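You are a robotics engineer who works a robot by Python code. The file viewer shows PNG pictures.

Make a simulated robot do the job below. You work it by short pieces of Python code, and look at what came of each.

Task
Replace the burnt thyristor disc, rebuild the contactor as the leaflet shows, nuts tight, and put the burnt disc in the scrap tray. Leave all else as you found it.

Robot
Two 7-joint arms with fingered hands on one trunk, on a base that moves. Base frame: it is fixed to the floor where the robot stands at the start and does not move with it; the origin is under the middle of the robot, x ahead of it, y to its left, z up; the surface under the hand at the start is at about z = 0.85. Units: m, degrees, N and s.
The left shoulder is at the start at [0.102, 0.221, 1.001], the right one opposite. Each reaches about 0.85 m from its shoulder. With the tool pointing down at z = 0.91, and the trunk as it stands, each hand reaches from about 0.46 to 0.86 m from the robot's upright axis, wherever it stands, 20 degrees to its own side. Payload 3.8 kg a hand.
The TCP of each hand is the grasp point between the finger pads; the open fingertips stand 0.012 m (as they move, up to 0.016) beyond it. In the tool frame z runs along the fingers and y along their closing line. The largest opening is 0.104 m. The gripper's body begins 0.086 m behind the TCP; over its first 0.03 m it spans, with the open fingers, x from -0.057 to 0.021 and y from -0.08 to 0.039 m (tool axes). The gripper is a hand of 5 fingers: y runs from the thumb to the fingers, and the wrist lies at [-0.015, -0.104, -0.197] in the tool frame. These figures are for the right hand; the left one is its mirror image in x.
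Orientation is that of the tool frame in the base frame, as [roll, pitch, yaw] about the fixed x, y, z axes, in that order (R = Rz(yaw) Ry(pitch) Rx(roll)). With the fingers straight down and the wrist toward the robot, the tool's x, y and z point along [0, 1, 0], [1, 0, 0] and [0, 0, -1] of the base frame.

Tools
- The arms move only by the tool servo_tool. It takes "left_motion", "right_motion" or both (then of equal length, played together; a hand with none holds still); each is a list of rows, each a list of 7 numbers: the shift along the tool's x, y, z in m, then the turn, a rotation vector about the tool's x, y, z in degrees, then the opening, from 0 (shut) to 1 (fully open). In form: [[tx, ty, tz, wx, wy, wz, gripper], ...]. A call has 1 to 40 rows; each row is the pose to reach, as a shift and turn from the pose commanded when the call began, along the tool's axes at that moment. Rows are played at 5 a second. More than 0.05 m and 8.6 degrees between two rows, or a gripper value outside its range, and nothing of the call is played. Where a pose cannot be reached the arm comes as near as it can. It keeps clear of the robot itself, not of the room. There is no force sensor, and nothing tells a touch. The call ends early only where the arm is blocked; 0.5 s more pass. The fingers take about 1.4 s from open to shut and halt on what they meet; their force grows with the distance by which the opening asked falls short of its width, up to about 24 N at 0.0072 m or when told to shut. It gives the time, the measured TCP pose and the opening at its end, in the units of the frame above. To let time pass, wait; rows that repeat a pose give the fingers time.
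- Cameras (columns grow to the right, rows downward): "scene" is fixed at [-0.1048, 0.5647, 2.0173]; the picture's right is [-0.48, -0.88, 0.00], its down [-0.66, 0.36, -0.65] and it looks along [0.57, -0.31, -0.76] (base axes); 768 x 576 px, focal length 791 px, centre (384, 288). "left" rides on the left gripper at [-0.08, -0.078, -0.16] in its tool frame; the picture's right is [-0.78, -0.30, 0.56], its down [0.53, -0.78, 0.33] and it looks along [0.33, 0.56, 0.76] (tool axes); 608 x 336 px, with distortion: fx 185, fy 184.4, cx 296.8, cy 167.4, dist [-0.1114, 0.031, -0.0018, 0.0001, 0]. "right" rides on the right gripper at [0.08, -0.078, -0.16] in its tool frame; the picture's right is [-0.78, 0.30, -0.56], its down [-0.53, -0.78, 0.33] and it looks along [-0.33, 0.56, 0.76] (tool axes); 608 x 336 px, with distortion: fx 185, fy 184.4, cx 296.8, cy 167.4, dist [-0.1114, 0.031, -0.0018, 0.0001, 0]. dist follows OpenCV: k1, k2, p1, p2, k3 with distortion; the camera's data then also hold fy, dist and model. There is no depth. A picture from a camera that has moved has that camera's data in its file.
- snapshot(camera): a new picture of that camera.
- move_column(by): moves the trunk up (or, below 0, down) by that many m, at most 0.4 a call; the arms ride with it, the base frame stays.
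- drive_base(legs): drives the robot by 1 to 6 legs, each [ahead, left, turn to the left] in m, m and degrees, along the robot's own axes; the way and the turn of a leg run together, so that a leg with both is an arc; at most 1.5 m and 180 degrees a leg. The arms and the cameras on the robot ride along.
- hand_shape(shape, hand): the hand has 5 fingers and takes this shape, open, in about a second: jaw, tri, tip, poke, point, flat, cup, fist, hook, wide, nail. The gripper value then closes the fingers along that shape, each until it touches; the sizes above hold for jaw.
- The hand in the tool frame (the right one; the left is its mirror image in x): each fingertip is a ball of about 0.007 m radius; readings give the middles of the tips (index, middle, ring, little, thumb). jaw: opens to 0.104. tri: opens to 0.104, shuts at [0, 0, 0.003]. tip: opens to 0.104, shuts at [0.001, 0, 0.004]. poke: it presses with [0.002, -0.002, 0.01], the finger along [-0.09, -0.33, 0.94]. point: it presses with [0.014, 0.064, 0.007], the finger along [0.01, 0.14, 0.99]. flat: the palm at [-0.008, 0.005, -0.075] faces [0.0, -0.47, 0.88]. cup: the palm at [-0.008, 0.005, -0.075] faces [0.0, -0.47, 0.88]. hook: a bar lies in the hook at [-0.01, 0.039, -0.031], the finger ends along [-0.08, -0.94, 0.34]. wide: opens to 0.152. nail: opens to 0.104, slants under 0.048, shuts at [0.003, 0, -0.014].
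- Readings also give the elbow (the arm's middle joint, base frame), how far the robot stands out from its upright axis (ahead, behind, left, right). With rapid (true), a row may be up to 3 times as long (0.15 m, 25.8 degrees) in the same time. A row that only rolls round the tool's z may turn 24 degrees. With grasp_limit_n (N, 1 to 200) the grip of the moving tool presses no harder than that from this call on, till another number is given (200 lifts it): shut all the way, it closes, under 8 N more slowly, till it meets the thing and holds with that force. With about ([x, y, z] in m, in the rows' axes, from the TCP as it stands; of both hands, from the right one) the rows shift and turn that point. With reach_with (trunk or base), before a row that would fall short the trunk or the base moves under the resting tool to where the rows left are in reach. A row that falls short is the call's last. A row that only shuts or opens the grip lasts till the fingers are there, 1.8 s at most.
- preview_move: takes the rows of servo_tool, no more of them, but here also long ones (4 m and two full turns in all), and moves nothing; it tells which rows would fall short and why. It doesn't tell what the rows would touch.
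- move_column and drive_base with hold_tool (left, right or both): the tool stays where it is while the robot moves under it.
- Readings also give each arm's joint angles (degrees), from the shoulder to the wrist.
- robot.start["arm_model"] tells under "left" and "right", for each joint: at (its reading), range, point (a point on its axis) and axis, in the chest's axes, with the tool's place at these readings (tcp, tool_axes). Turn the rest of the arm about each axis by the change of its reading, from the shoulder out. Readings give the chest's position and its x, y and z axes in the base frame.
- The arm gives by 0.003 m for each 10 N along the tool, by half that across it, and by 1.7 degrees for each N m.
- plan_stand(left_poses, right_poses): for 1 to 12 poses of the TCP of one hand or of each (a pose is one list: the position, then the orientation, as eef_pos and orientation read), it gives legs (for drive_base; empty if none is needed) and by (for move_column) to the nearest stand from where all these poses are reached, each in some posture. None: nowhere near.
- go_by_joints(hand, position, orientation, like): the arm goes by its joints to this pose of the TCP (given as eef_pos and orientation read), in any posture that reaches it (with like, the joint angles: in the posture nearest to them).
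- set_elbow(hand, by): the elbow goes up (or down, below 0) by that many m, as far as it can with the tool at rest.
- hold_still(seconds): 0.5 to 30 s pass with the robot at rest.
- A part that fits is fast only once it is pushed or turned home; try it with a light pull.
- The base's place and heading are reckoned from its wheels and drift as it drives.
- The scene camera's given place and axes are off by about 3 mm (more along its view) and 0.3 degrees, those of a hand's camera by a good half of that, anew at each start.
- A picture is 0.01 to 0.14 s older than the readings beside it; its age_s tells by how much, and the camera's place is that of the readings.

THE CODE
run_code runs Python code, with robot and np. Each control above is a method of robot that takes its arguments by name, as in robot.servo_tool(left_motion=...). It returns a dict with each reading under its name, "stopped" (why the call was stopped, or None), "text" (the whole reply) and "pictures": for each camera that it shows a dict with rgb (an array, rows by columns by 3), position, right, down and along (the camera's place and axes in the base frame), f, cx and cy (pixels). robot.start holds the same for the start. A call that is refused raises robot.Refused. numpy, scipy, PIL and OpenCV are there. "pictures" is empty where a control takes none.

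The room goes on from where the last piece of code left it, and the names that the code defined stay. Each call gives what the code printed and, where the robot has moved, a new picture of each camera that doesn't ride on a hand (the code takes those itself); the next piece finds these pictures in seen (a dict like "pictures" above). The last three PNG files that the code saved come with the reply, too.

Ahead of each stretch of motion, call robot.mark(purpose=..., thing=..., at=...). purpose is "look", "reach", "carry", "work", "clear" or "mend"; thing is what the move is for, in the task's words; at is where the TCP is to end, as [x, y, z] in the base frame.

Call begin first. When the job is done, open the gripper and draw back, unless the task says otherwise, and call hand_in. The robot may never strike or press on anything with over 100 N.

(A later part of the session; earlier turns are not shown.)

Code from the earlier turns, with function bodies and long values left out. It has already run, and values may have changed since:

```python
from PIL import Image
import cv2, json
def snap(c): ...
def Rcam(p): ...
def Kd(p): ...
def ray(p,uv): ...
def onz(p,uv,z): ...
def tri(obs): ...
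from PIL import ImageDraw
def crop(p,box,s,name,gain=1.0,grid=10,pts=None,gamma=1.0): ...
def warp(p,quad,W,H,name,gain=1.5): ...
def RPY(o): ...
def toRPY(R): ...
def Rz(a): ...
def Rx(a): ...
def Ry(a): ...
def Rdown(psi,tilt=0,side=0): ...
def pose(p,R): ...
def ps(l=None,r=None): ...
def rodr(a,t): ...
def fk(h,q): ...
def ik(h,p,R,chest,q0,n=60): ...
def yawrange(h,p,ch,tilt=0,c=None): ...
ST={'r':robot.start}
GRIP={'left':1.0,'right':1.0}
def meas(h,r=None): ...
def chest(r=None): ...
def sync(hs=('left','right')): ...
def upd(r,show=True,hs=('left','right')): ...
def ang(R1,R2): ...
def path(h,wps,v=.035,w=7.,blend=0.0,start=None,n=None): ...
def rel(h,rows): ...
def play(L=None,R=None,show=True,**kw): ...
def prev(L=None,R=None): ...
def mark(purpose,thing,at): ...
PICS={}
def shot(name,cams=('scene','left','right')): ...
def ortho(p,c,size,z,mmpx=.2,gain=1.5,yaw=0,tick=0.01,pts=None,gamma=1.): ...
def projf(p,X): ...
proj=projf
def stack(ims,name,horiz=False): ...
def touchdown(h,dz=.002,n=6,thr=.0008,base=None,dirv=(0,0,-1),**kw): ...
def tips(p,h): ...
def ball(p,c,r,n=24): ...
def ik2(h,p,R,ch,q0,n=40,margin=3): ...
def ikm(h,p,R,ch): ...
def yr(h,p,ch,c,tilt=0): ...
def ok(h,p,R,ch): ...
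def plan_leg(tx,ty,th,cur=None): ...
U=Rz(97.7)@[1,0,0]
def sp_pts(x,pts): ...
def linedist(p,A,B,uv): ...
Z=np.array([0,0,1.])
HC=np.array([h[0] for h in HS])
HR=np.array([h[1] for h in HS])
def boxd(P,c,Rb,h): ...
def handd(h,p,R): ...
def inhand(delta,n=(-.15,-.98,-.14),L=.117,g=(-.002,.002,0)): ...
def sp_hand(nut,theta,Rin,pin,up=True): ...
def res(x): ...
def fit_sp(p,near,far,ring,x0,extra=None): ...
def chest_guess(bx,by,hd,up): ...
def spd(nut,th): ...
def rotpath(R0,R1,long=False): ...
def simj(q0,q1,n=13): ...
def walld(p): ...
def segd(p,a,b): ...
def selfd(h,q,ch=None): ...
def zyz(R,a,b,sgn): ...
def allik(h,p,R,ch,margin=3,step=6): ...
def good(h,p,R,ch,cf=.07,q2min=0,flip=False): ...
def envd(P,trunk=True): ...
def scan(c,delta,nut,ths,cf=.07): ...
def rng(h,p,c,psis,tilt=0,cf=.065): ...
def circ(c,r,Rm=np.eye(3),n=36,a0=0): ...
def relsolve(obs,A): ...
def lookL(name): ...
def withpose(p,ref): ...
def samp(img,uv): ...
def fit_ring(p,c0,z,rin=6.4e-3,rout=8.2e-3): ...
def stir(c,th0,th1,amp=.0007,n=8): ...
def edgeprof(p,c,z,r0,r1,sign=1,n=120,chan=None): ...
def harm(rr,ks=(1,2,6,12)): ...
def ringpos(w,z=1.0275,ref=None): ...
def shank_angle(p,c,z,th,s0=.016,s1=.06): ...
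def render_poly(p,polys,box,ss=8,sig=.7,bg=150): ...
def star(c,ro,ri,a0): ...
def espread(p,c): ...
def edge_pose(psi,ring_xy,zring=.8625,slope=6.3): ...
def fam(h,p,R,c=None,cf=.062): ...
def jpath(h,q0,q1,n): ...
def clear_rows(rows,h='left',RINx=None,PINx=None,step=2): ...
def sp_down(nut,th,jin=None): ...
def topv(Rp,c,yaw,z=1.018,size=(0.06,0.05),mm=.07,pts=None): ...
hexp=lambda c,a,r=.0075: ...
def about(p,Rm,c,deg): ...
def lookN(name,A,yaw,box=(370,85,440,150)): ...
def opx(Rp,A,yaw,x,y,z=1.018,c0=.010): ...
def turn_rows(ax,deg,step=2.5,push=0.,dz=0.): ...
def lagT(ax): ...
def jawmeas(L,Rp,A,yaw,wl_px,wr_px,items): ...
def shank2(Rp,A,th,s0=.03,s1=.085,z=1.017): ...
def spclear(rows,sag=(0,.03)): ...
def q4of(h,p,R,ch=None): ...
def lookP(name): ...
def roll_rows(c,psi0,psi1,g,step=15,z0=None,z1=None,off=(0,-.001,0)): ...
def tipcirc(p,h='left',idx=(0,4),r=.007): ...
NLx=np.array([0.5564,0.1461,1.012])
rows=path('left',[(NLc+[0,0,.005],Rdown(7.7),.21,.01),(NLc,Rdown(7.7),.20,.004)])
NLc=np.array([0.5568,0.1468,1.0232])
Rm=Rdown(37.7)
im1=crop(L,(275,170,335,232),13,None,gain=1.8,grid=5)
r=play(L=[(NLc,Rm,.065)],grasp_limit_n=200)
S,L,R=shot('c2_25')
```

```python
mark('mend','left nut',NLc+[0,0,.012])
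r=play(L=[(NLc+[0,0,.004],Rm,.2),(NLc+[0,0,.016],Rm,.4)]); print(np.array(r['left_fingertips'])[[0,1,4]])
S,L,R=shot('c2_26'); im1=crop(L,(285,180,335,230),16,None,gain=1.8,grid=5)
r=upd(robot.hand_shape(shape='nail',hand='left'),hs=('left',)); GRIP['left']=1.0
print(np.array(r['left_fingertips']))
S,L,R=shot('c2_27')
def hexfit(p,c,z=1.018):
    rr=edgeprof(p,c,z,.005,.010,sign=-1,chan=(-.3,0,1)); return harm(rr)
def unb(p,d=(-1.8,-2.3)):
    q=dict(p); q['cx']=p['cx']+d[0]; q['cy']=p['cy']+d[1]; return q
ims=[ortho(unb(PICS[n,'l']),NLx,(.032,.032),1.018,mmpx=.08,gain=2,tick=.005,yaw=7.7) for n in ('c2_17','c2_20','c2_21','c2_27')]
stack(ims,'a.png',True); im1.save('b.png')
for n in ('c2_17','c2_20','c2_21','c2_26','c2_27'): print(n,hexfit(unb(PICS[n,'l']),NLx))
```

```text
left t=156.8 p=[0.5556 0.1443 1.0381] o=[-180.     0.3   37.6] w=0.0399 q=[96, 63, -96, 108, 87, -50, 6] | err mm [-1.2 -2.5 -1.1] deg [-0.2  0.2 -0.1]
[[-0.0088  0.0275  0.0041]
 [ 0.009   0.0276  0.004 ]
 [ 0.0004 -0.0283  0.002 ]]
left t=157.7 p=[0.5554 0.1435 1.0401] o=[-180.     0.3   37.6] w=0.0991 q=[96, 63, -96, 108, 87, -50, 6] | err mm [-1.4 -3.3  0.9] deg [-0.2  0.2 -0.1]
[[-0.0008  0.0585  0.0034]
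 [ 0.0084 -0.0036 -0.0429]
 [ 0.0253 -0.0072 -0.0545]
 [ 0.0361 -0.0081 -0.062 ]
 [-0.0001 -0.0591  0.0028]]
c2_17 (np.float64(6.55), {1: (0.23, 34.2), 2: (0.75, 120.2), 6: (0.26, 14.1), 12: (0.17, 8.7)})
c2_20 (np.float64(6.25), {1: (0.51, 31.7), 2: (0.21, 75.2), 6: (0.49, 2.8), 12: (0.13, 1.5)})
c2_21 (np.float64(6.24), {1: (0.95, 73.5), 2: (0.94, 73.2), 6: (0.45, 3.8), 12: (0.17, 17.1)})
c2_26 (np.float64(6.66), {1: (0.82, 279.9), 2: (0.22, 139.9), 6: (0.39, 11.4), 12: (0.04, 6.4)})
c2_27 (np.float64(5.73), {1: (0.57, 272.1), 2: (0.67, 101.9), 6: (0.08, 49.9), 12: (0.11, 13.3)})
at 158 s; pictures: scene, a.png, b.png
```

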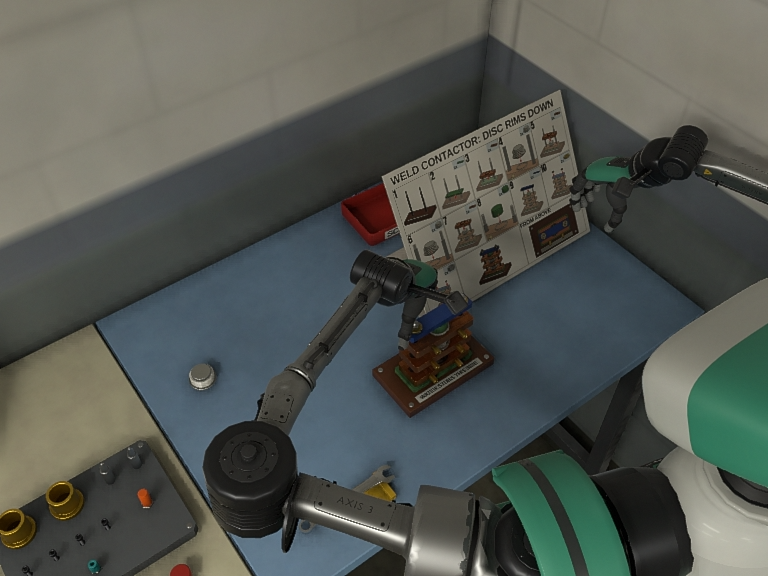

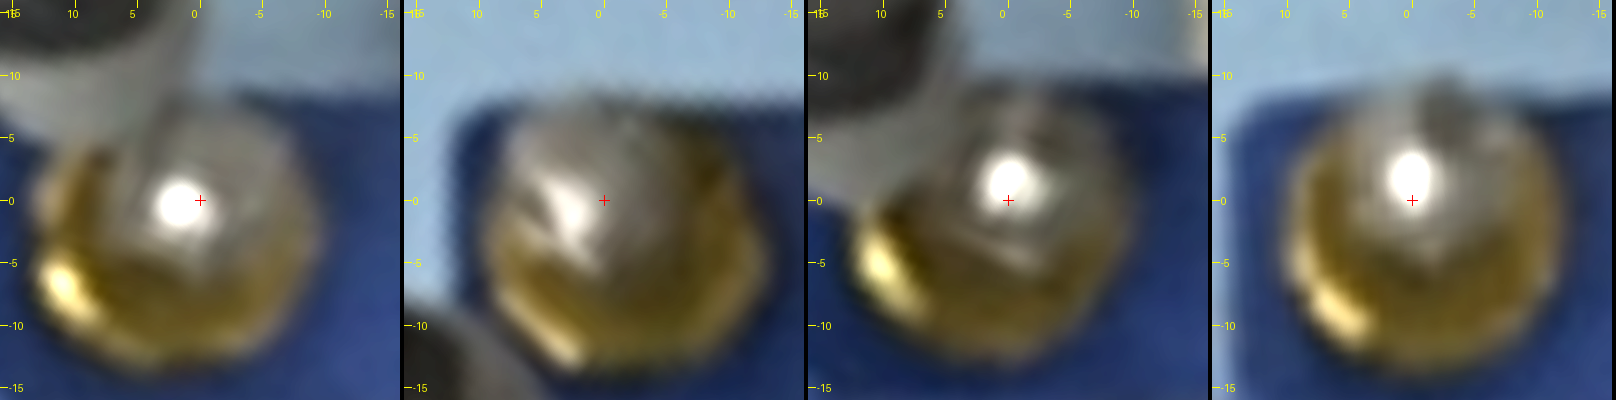

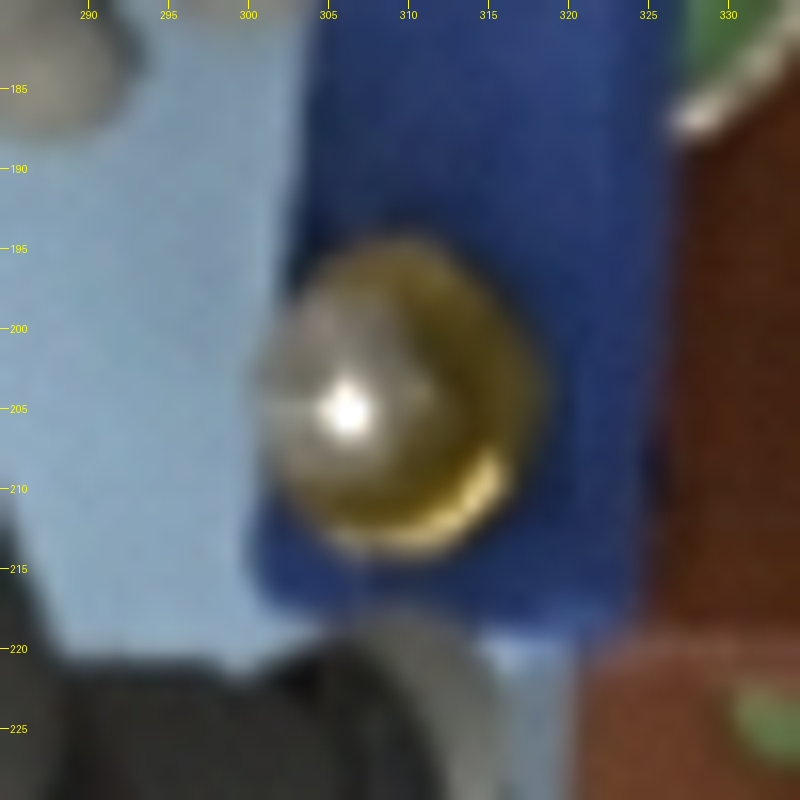

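```python
Rm=Rdown(7.7)
mark('reach','left nut',NLx)
rows=roll_rows(np.array([.5575,.1475,1.035]),37.7,7.7,.2,10,off=(0.003,0,0),z0=1.039,z1=1.028)
rows=[(a,b,max(.2,1-.25*(i+1))) for i,(a,b,c) in enumerate(rows)]
r=play(L=rows+[rows[-1]]); print(np.array(r['left_fingertips'])[[0,1,4]])
S,L,R=shot('c2_28')
stack([crop(L,(265,165,335,235),12,None,gain=1.8,grid=5,pts=proj(unb(L),np.vstack([tipcirc(L),circ(NLx,.0118,n=30)]))),crop(S,(390,290,450,350),12,None,gain=1.6,grid=10)],'a.png',True)
```

```text
left t=159.4 p=[0.5532 0.146  1.0292] o=[179.9   0.    7.5] w=0.0248 q=[90, 58, -91, 95, 112, -57, -41] | err mm [-1.3 -1.1  1.2] deg [-0.1 -0.  -0.2]
[[-0.0029  0.0162 -0.0143]
 [ 0.0097 -0.0033 -0.0469]
 [-0.0024 -0.0216 -0.0145]]
at 159 s; pictures: scene, a.png
```

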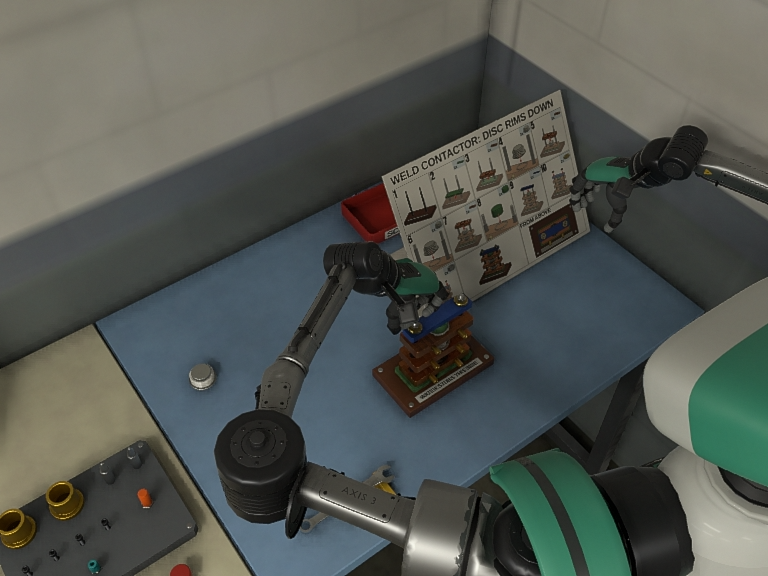

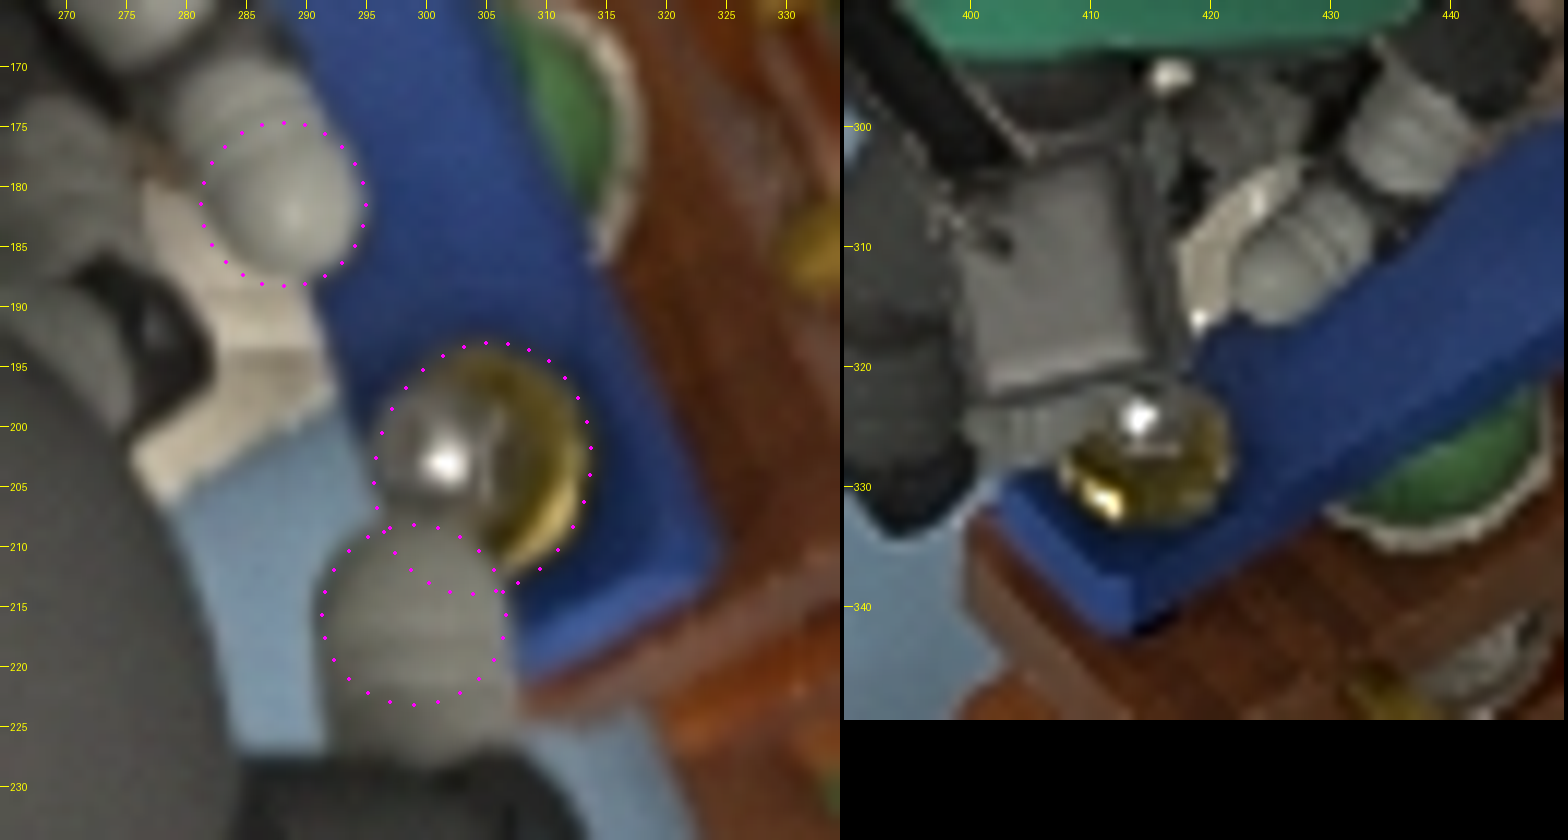

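```python
OFFN=np.array([-.003,-.002,0]); BIAS=np.array([.0013,.0011,0])
def nailpose(c,psi,z): 
    Rm=Rdown(psi); return np.array([c[0],c[1],z])+BIAS-Rm@OFFN,Rm
p1,Rm=nailpose(NLx,7.7,1.0045)
mark('reach','left nut',p1)
r=play(L=path('left',[(p1+[0,0,.014],Rm,.17,.008),(p1,Rm,.17,.004)])); print(np.array(r['left_fingertips'])[[0,4]])
S,L,R=shot('c2_29'); im1=crop(L,(265,165,335,235),11,None,gain=1.8,grid=5,pts=proj(unb(L),np.vstack([tipcirc(L),circ(NLx,.0118,n=30)])))
r=play(L=[(p1,Rm,0.)],grasp_limit_n=5); print(np.array(r['left_fingertips'])[[0,4]])
S,L,R=shot('c2_30')
stack([im1,crop(L,(265,165,335,235),11,None,gain=1.8,grid=5,pts=proj(unb(L),np.vstack([tipcirc(L),circ(NLx,.0118,n=30)])))],'a.png',True); crop(S,(390,290,450,350),14,'b.png',gain=1.6,grid=10)
print(tips(L,'left')[[0,4]]-NLx)
```

```text
left t=160.9 p=[0.5597 0.1466 1.0043] o=[179.9   0.1   7.5] w=0.0179 q=[88, 57, -91, 93, 111, -55, -43] | err mm [-1.2  1.  -0.2] deg [-0.1  0.1 -0.2]
[[-0.0032  0.0159 -0.014 ]
 [-0.0034 -0.0168 -0.015 ]]
left t=162.0 p=[0.5609 0.1444 1.0045] o=[179.9  -0.2   7.6] w=0.0137 q=[88, 57, -91, 93, 111, -55, -43] | err mm [-0.  -1.2  0. ] deg [-0.1 -0.2 -0.1]
[[-0.0026  0.014  -0.0133]
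 [-0.0026 -0.0143 -0.0157]]
[[ 0.0037 -0.0159  0.0058]
 [-0.      0.0122  0.0082]]
at 162 s; pictures: scene, a.png, b.png
```

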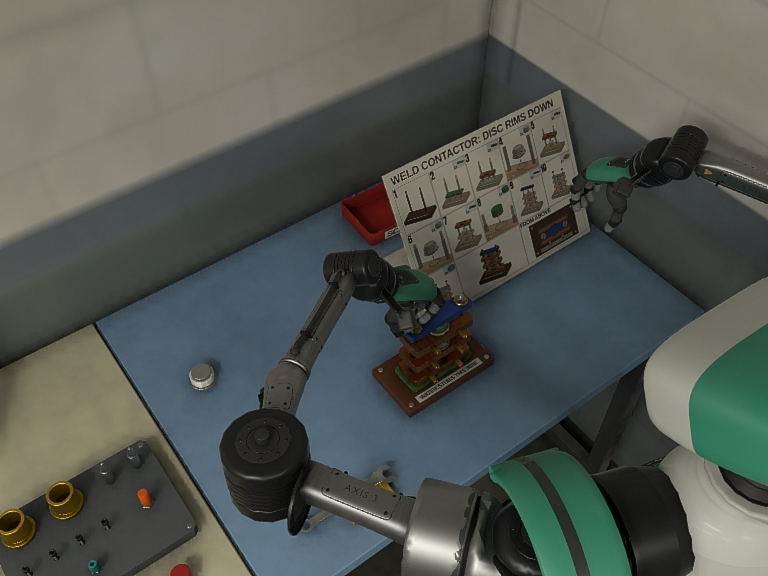

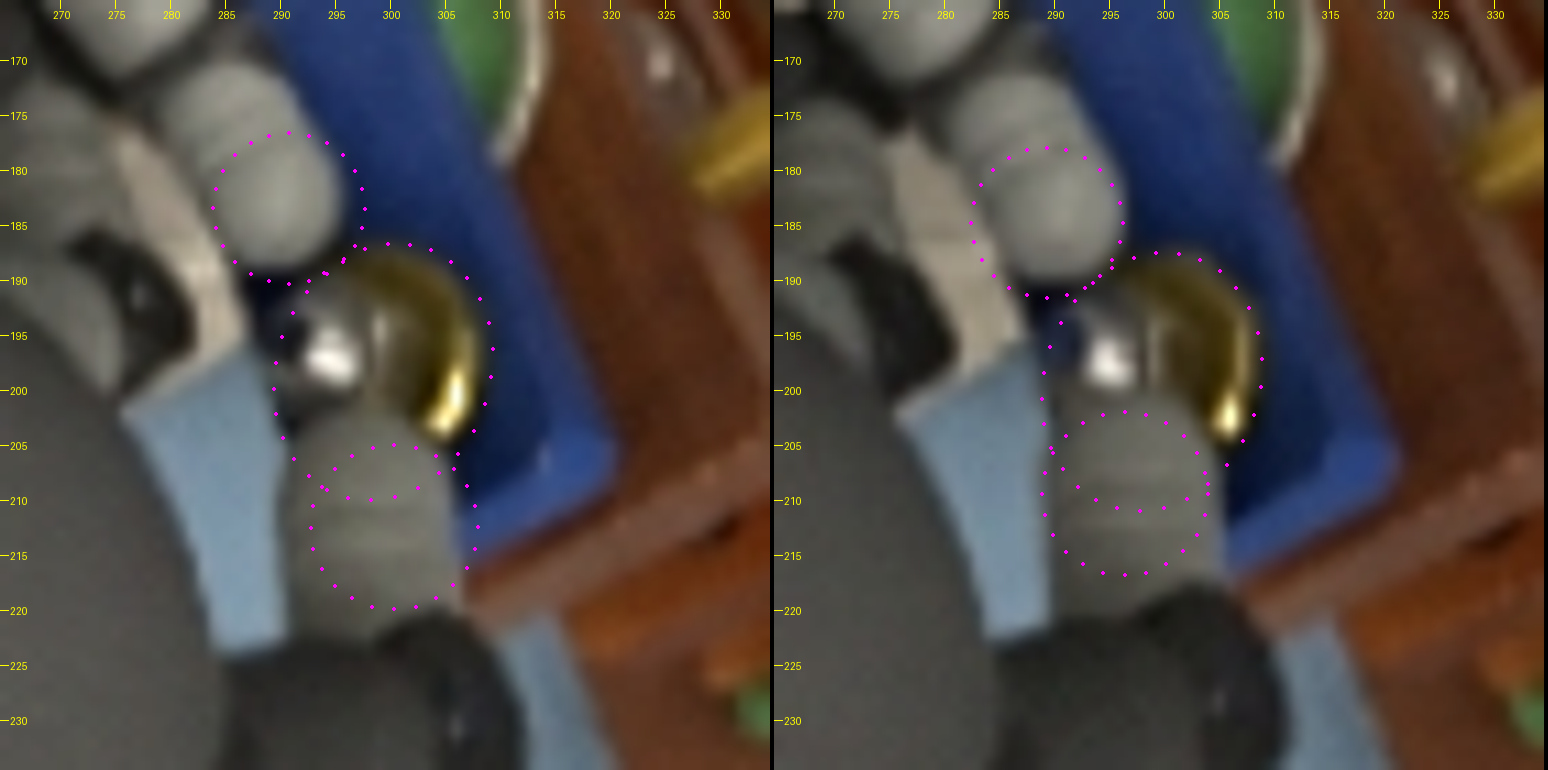

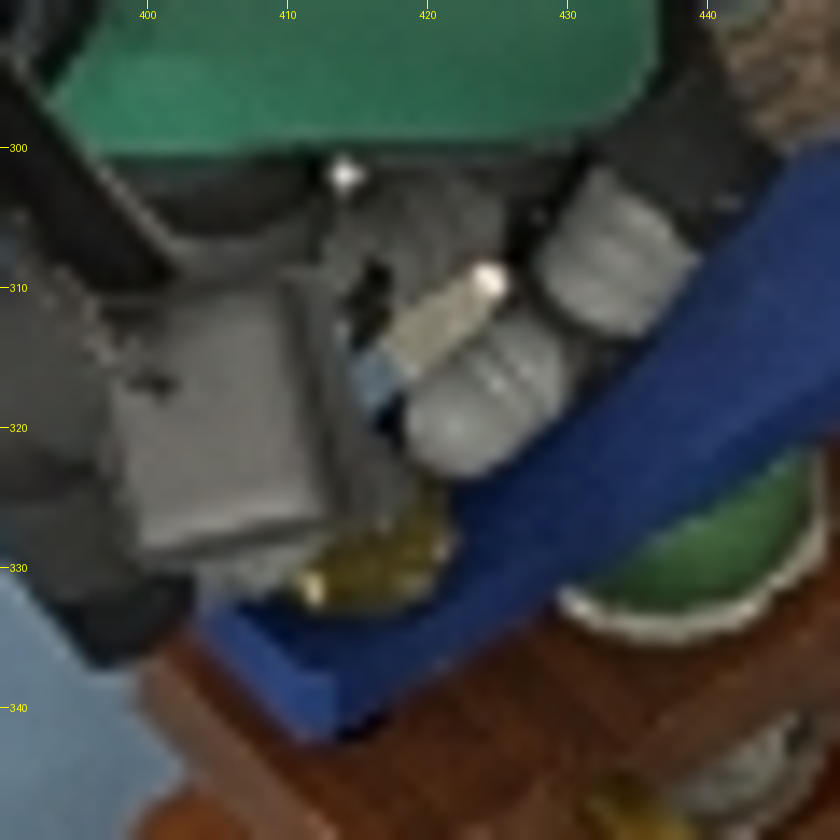

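```python
BIAS=np.array([.0003,.0012,0]); OFFN=np.array([-.0028,-.001,0])
p1,Rm=nailpose(NLx,7.7,1.0066)
r=play(L=[(p1,Rm,0.)]*3); print(np.array(r['left_fingertips'])[[0,4]])
def lookQ(name,c,prevs=()):
    S,L,R=shot(name)
    im=crop(L,(270,170,325,225),13,None,gain=1.8,grid=5)
    stack(list(prevs)+[im],'a.png',True); print('tips rel',((tips(L,'left')[[0,4]]-c)@meas('left')[1]*[1,1,-1]*1e3).round(1).tolist()); return im
imq=lookQ('c2_31',NLx)
```

```text
left t=165.2 p=[0.5591 0.1453 1.0068] o=[180.   -0.1   7.6] w=0.0115 q=[88, 57, -91, 93, 111, -55, -43] | err mm [-0.5 -1.4  0.2] deg [ 0.  -0.1 -0.1]
[[-0.0032  0.0125 -0.014 ]
 [-0.0033 -0.0127 -0.0159]]
tips rel [[-0.6, 13.7, 8.8], [-0.7, -11.5, 10.7]]
at 165 s; pictures: scene, a.png
```

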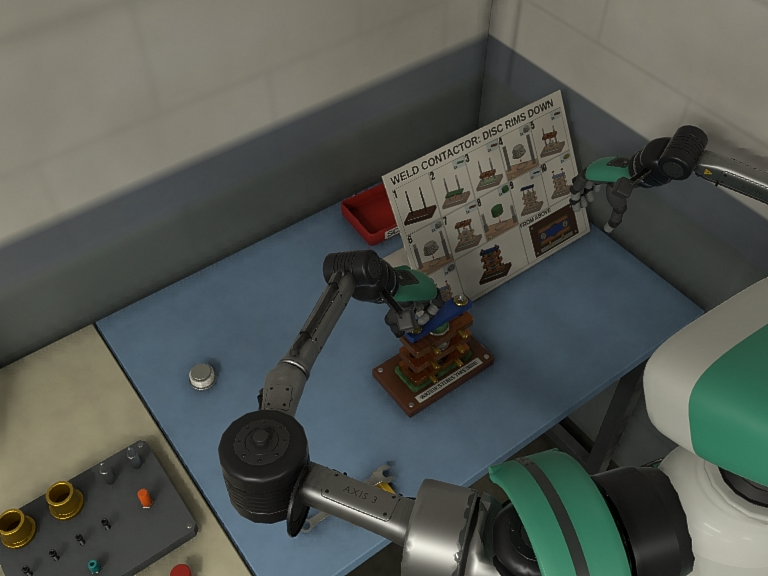

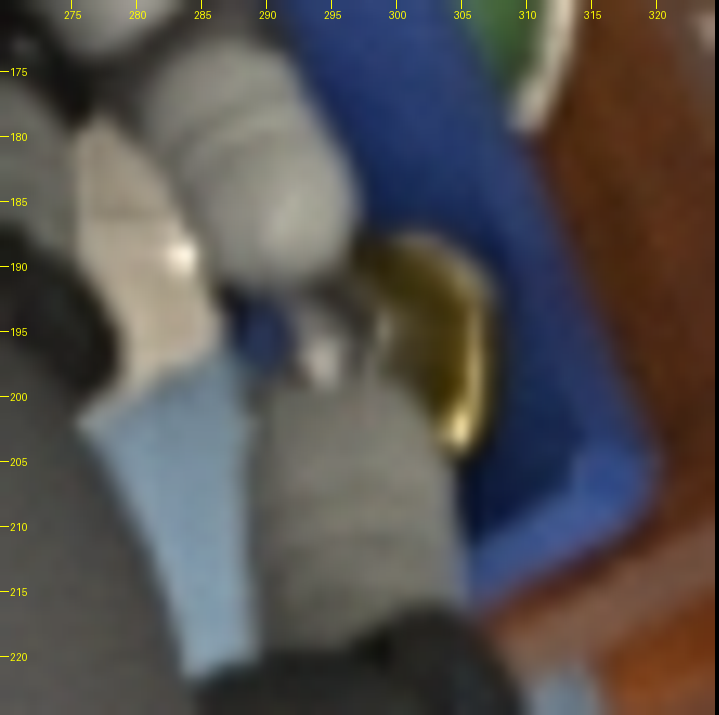

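```python
def nroll(c,psi0,psi1,g,step,z0,z1=None): return roll_rows(np.array(c)+BIAS,psi0,psi1,g,step,z0=z0,z1=z1,off=OFFN)
mark('work','left nut',p1)
rows=nroll(NLx,7.7,52.7,0.,7.5,1.0056)
r=play(L=rows); print(np.array(r['left_fingertips'])[[0,4]])
imq2=lookQ('c2_32',NLx,[imq])
```

```text
left t=167.1 p=[0.5589 0.1472 1.0075] o=[179.7   0.2  52.6] w=0.0099 q=[94, 62, -99, 111, 69, -49, 32] | err mm [-0.3 -1.7  1.9] deg [-0.3 -0.1 -0.1]
[[-0.0034  0.0119 -0.0129]
 [-0.0015 -0.0135 -0.0165]]
tips rel [[-1.0, 13.2, 8.4], [0.9, -12.2, 12.0]]
at 167 s; pictures: scene, a.png
```

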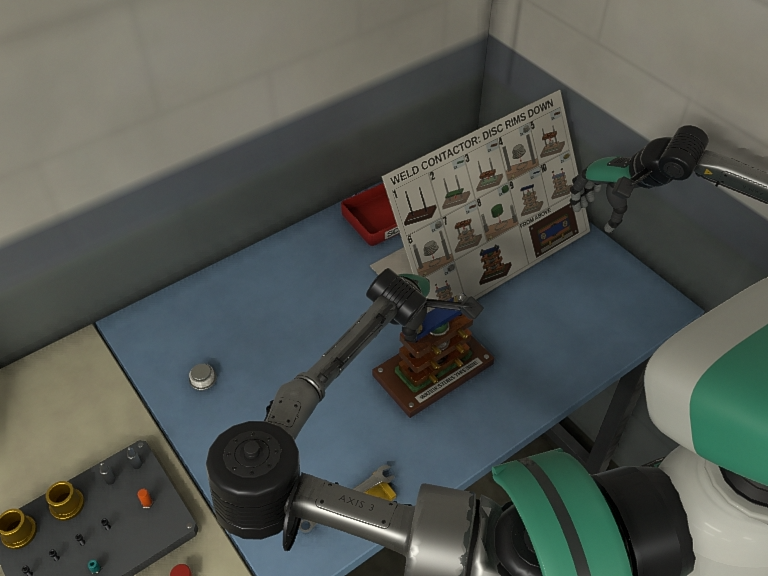

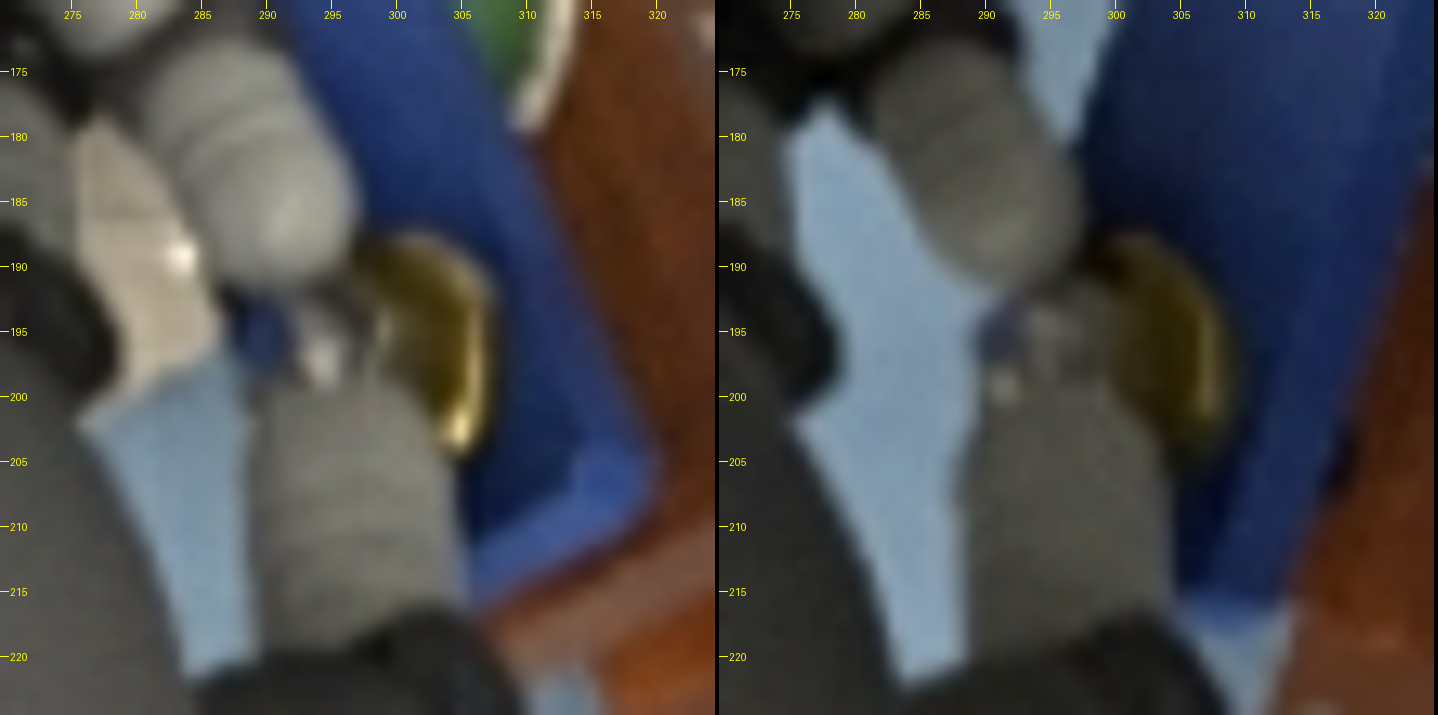

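```python
rows=nroll(NLx,52.7,82.7,0.,7.5,1.0056)
r=play(L=rows); print(np.array(r['left_fingertips'])[[0,4]])
imq3=lookQ('c2_33',NLx,[imq2])
ims=[]
for n,psi in (('c2_31',7.7),('c2_32',52.7),('c2_33',82.7)):
    p=PICS[n,'l']; a=p['rgb'].astype(float)[183:208,285:312]; ch=a[...,2]/(a[...,0]+5); ch=np.clip((ch-.3)/.8,0,1)
    ims.append(Image.fromarray((ch*255).astype(np.uint8)).resize((27*18,25*18),Image.BICUBIC).convert('RGB'))
stack(ims,'b.png',True)
```

```text
left t=168.5 p=[0.559  0.1508 1.0077] o=[179.8  -0.1  82.9] w=0.0099 q=[95, 57, -100, 116, 51, -68, 73] | err mm [1.  0.8 2.1] deg [ 0.1 -0.2  0.2]
[[-0.0026  0.0119 -0.0146]
 [-0.0033 -0.013  -0.0147]]
tips rel [[2.4, 13.9, 10.3], [1.7, -11.0, 10.4]]
at 168 s; pictures: scene, a.png, b.png
```

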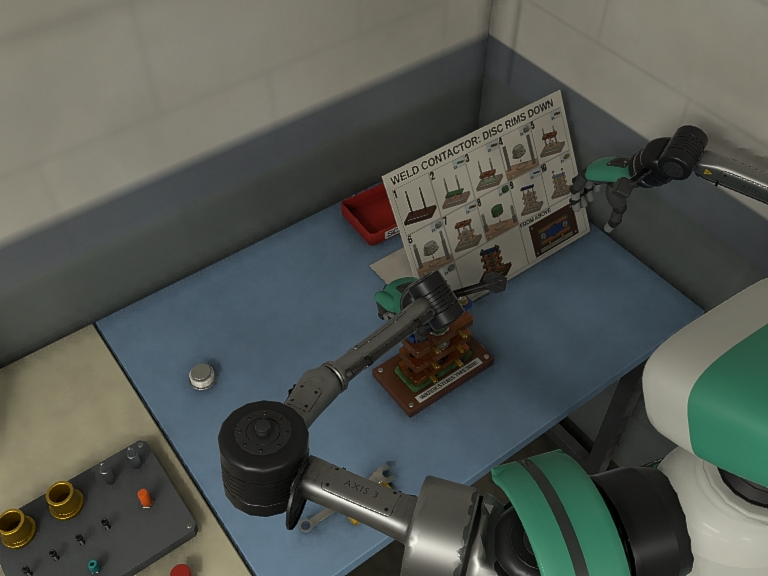

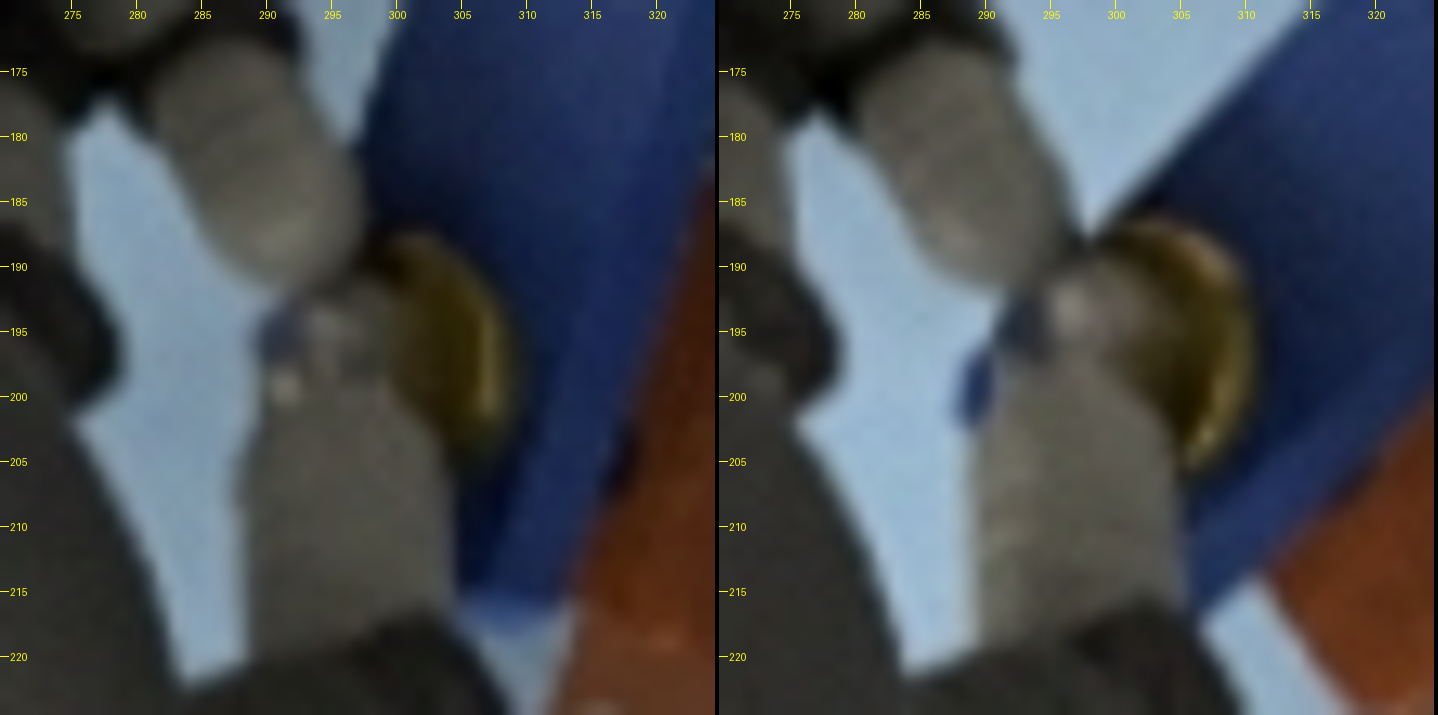

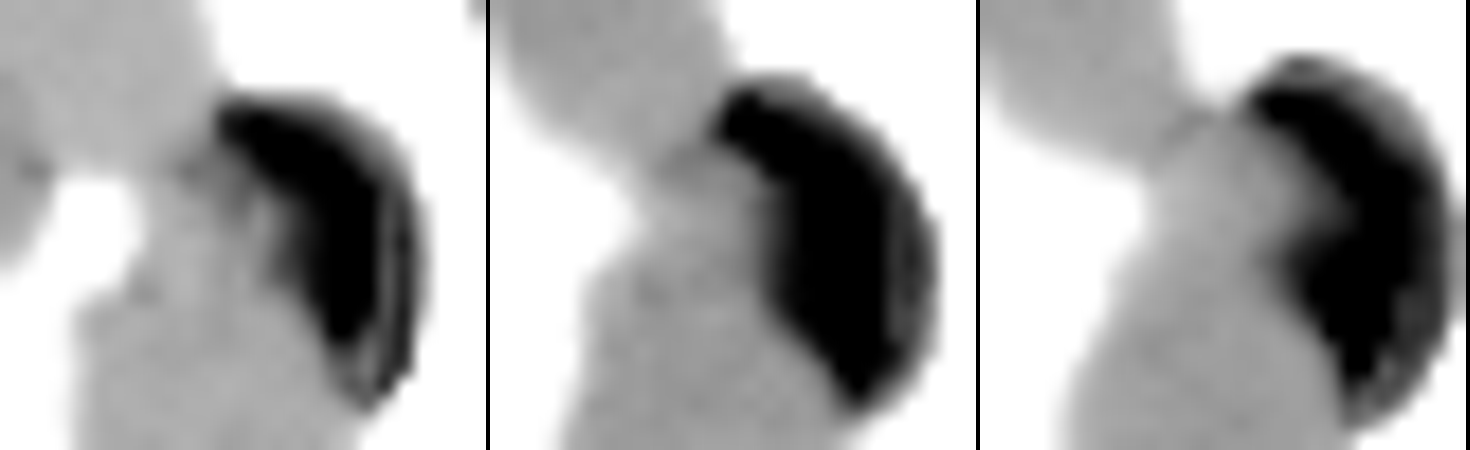

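```python
def campic(h,p,Rm,ref):
    m=np.array([-1 if h=='left' else 1,1,1]); P0,R0=meas(h,ref['state']); q=dict(ref)
    for k in ('right','down','along'): q[k]=Rm@R0.T@ref[k]
    q['position']=p+Rm@R0.T@(ref['position']-P0); return q
print(HC,HR)
qcur=np.array(ST['r']['right_joint angles']); res=[]
for cx in (.48,.52,.56):
  for cz in (1.10,1.14):
    for psi in range(80,150,10):
      for tilt in (0,15,30):
        for side in (-30,-15,0,15,30):
            Rm=Rdown(psi,tilt,side); c=np.array([cx,-.075,cz]); p=c-Rm@[.08,-.078,-.16]
            q=campic('right',p,Rm,PICS['c2_33','r']); u=proj(q,[NLx,NLx-.096*U])
            if not((u[:,0]>20).all() and (u[:,1]>20).all() and (u[:,1]<320).all() and (u[:,0]<240).all()): continue
            hd=handd('right',p,Rm)
            if hd<.025: continue
            o=ik2('right',p,Rm,chest(),qcur)
            if o[1]>1e-3: continue
            sd=selfd('right',o[0])
            if sd['cam_fore']<.065: continue
            mag=np.linalg.norm(proj(q,NLx+[0,0,.001])-u[0]); mag2=np.linalg.norm(proj(q,NLx+[.001,0,0])-u[0])
            res.append((mag*mag2,cx,cz,psi,tilt,side,p.round(3).tolist(),u.round().tolist(),round(hd,3),o[0].round().tolist(),round(mag,2),round(mag2,2)))
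res.sort(reverse=True)
for x in res[:12]: print(x[1:])
```

```text
[[-0.006  0.009  0.003]
 [ 0.011  0.007  0.004]
 [ 0.028  0.005  0.   ]
 [ 0.043  0.006 -0.012]
 [ 0.    -0.006  0.001]
 [ 0.    -0.025 -0.03 ]
 [ 0.    -0.04  -0.07 ]
 [ 0.018  0.    -0.1  ]
 [ 0.018 -0.045 -0.13 ]
 [ 0.015 -0.075 -0.16 ]
 [ 0.015 -0.104 -0.197]
 [-0.08  -0.078 -0.16 ]
 [-0.008  0.018 -0.018]
 [-0.008  0.03  -0.04 ]
 [-0.008  0.032 -0.078]
 [ 0.011  0.018 -0.018]
 [ 0.011  0.03  -0.04 ]
 [ 0.011  0.032 -0.078]
 [ 0.029  0.018 -0.018]
 [ 0.029  0.03  -0.04 ]
 [ 0.029  0.032 -0.078]
 [ 0.046  0.018 -0.018]
 [ 0.046  0.03  -0.04 ]
 [ 0.046  0.032 -0.078]] [0.008 0.008 0.008 0.008 0.008 0.011 0.018 0.04  0.042 0.042 0.06  0.028 0.009 0.011 0.012 0.009 0.011 0.012 0.009 0.011 0.012 0.009 0.011 0.012]
(0.48, 1.1, 90, 15, 30, [0.602, -0.064, 0.948], [[36.0, 107.0], [153.0, 133.0]], np.float64(0.077), [68.0, 39.0, -85.0, 88.0, -132.0, 22.0, -119.0], np.float64(1.9), np.float64(2.17))
(0.52, 1.1, 100, 15, 30, [0.638, -0.043, 0.948], [[44.0, 112.0], [143.0, 150.0]], np.float64(0.037), [68.0, 29.0, -81.0, 70.0, -89.0, 23.0, -169.0], np.float64(1.82), np.float64(2.26))
(0.48, 1.1, 90, 0, 30, [0.558, -0.064, 0.921], [[48.0, 71.0], [164.0, 92.0]], np.float64(0.049), [73.0, 41.0, -90.0, 90.0, -113.0, 31.0, -126.0], np.float64(2.34), np.float64(1.7))
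(0.52, 1.1, 100, 0, 30, [0.595, -0.051, 0.921], [[57.0, 76.0], [157.0, 110.0]], np.float64(0.049), [72.0, 31.0, -85.0, 72.0, -89.0, 34.0, -160.0], np.float64(2.19), np.float64(1.79))
(0.52, 1.1, 130, 30, 0, [0.684, -0.041, 1.0], [[71.0, 31.0], [133.0, 114.0]], np.float64(0.031), [105.0, 11.0, -144.0, 62.0, -111.0, -22.0, -127.0], np.float64(1.34), np.float64(2.74))
(0.48, 1.14, 100, 15, 15, [0.605, -0.089, 0.991], [[41.0, 74.0], [151.0, 129.0]], np.float64(0.102), [79.0, 41.0, -89.0, 90.0, -122.0, 31.0, -136.0], np.float64(1.63), np.float64(2.18))
(0.48, 1.1, 120, 30, 0, [0.648, -0.071, 1.0], [[69.0, 24.0], [154.0, 107.0]], np.float64(0.068), [77.0, 36.0, -89.0, 82.0, -121.0, 14.0, -159.0], np.float64(1.35), np.float64(2.64))
(0.48, 1.14, 100, 0, 15, [0.563, -0.097, 0.965], [[64.0, 26.0], [173.0, 84.0]], np.float64(0.099), [81.0, 41.0, -90.0, 90.0, -107.0, 43.0, -143.0], np.float64(2.07), np.float64(1.72))
(0.52, 1.14, 110, 0, 15, [0.606, -0.082, 0.965], [[73.0, 34.0], [164.0, 101.0]], np.float64(0.074), [80.0, 30.0, -87.0, 72.0, -91.0, 45.0, -169.0], np.float64(1.89), np.float64(1.8))
(0.56, 1.14, 100, 0, 30, [0.635, -0.051, 0.961], [[52.0, 143.0], [142.0, 181.0]], np.float64(0.043), [75.0, 24.0, -82.0, 61.0, -83.0, 40.0, -166.0], np.float64(1.67), np.float64(1.73))
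(0.48, 1.14, 90, 30, 30, [0.637, -0.064, 1.024], [[32.0, 185.0], [143.0, 212.0]], np.float64(0.089), [64.0, 39.0, -73.0, 89.0, -148.0, 18.0, -115.0], np.float64(1.17), np.float64(2.39))
(0.48, 1.14, 80, 0, 30, [0.559, -0.078, 0.961], [[41.0, 137.0], [155.0, 143.0]], np.float64(0.089), [76.0, 44.0, -89.0, 98.0, -126.0, 38.0, -105.0], np.float64(1.82), np.float64(1.52))
at 168 s; pictures: none, as the robot has not moved
```

```python
RV2=Rdown(98,5,22); cv=np.array([.51,-.075,1.13]); pv2=cv-RV2@[.08,-.078,-.16]
rr=path('right',[(pv2+[0,-.04,.03],RV2,.2),(pv2,RV2,.15)],v=.04,blend=.5)
t=prev(R=rr); print(pv2,len(rr),t[:200]); clear_rows(rr,'right',step=1)
if t.startswith('every'):
    mark('look','left nut',pv2)
    r=play(R=rr); upd(r,hs=('left',))
    S,L,R=shot('c2_34'); u=proj(R,NLx)[0].round().astype(int); print(u)
    crop(R,(0,0,304,260),4,'a.png',gain=1.6,grid=20); crop(R,(max(0,u[0]-45),u[1]-40,u[0]+45,u[1]+40),11,'b.png',gain=1.8)
```

```text
[ 0.6043 -0.0761  0.9592] 6 every row is in reach
right fingertips at the last pose, as now bent (base frame): [[0.638, -0.063, 0.961], [0.639, -0.079, 0.955], [0.643, -0.095, 0.953], [0.646, -0.113, 0.958], [0.571, -0.078, 0.95
169 147 125 103 86 79
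right t=170.1 p=[ 0.6046 -0.0744  0.9611] o=[174.6 -22.  100.2] w=0.0182 q=[77, 35, -87, 81, -104, 35, -146] | err mm [0.3 1.7 1.9] deg [0.1 0.  0.2]
left t=170.1 p=[0.559  0.1508 1.0077] o=[179.8  -0.2  82.9] w=0.0099 q=[95, 57, -100, 116, 52, -68, 73] | err mm [1.  0.8 2.1] deg [ 0.2 -0.2  0.2]
[39 85]
at 170 s; pictures: scene, a.png, b.png
```

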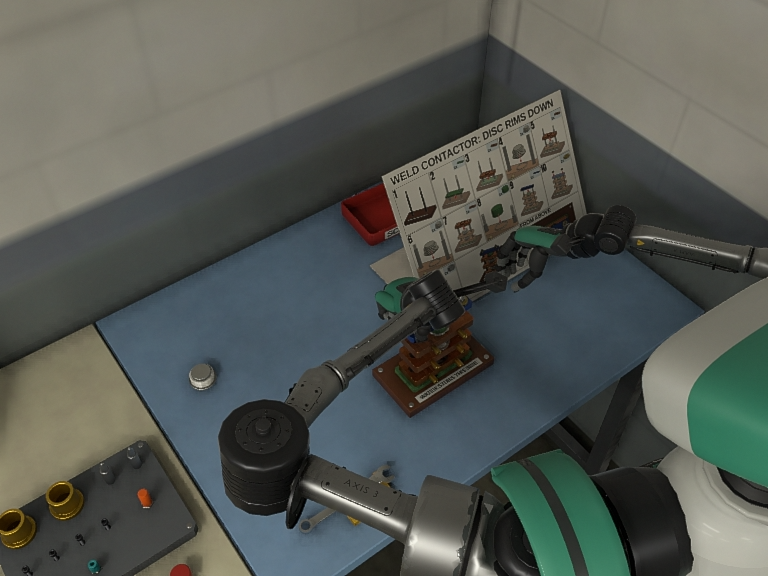

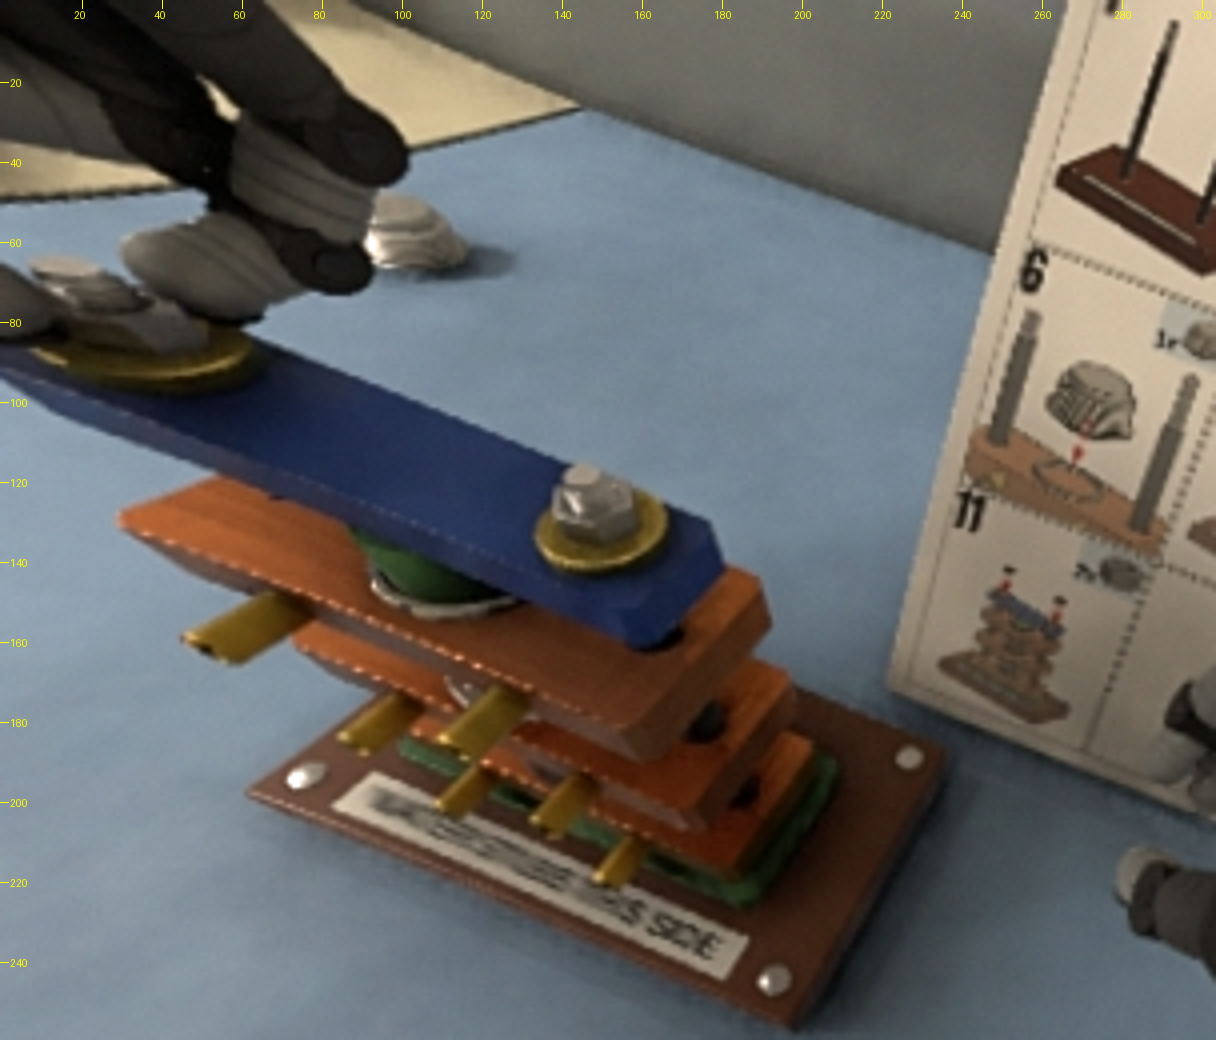

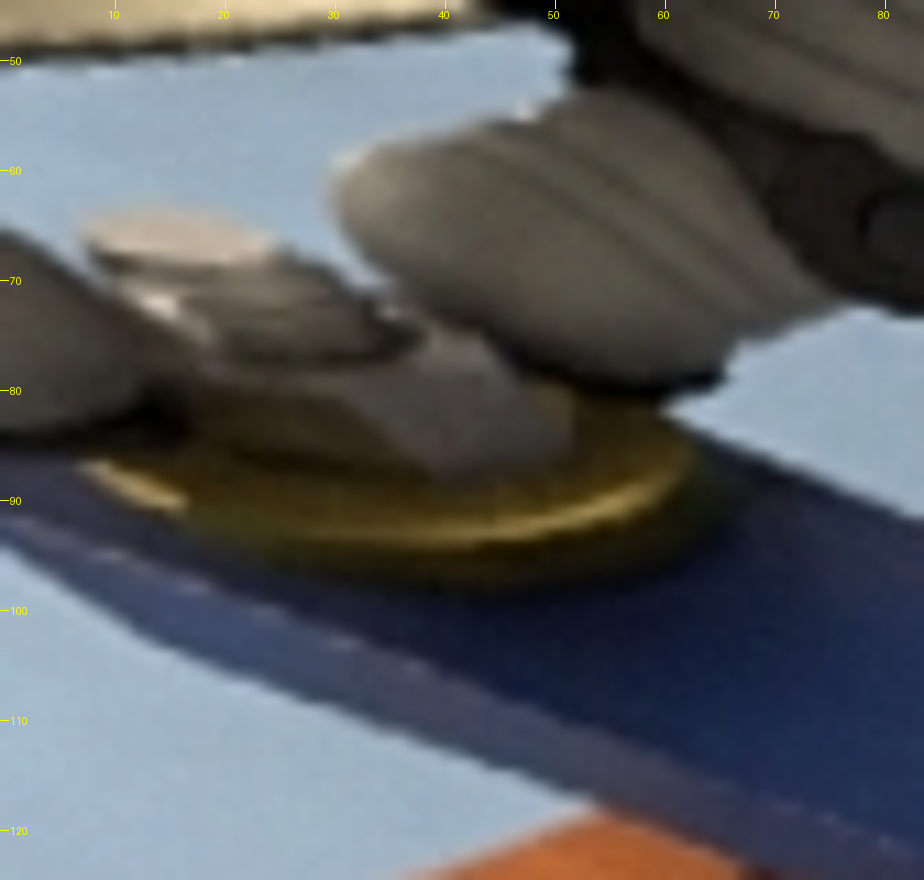

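```python
def vview(p,c,size=(.04,.06),mm=.07,gain=1.8,pts=None,name=None,gamma=.85):
    """rectified view looking straight at c, vertical up"""
    c=np.array(c,float); a=c-p['position']; a/=np.linalg.norm(a); r_=np.cross(a,Z); r_/=np.linalg.norm(r_); u_=np.cross(r_,a)
    H=int(size[0]*1e3/mm);W=int(size[1]*1e3/mm); jj,ii=np.meshgrid(np.arange(W),np.arange(H))
    X=c+((jj-W/2)*mm/1e3).reshape(-1,1)*r_+((H/2-ii)*mm/1e3).reshape(-1,1)*u_
    uv=projf(p,X).reshape(H,W,2).astype(np.float32); im=cv2.remap(p['rgb'],uv[...,0],uv[...,1],cv2.INTER_CUBIC)
    im=Image.fromarray((255*np.clip(im/255*gain,0,1)**gamma).astype(np.uint8)); d=ImageDraw.Draw(im)
    for i in range(-20,21):
        o=i*5/mm; d.line([W/2+o,0,W/2+o,7],fill='yellow'); d.text((W/2+o-6,8),'%d'%(i*5),fill='yellow'); d.line([0,H/2-o,7,H/2-o],fill='yellow'); d.text((9,H/2-o-5),'%d'%(i*5),fill='yellow')
    if pts is not None:
        for q in np.atleast_2d(pts):
            v=q-p['position']; q2=p['position']+v*((c-p['position'])@a)/(v@a)-c; x=W/2+q2@r_*1e3/mm; y=H/2-q2@u_*1e3/mm; d.ellipse([x-1.5,y-1.5,x+1.5,y+1.5],fill='magenta')
    if name: im.save(name)
    return im
RREF=PICS['c2_34','r']
rows=nroll(NLx,82.7,107.7,0.,7.5,1.0056)
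mark('work','left nut',p1)
r=play(L=rows); print(np.array(r['left_fingertips'])[[0,4]])
S,L,R=shot('c2_35'); print('tips rel',((tips(L,'left')[[0,4]]-NLx)@meas('left')[1]*[1,1,-1]*1e3).round(1).tolist())
stack([vview(withpose(PICS[n,'r'],RREF),NLx+[0,0,.005],size=(.04,.055)) for n in ('c2_34','c2_35')],'a.png',True)
```

```text
left t=171.5 p=[0.5574 0.1517 1.0074] o=[179.7   0.4 107.9] w=0.0100 q=[94, 49, -100, 113, 50, -86, 98] | err mm [0.6 1.4 1.8] deg [-0.3 -0.4  0.2]
[[-0.0033  0.011  -0.014 ]
 [-0.0016 -0.0132 -0.0149]]
tips rel [[1.8, 13.6, 9.4], [3.5, -10.6, 10.3]]
at 171 s; pictures: scene, a.png
```

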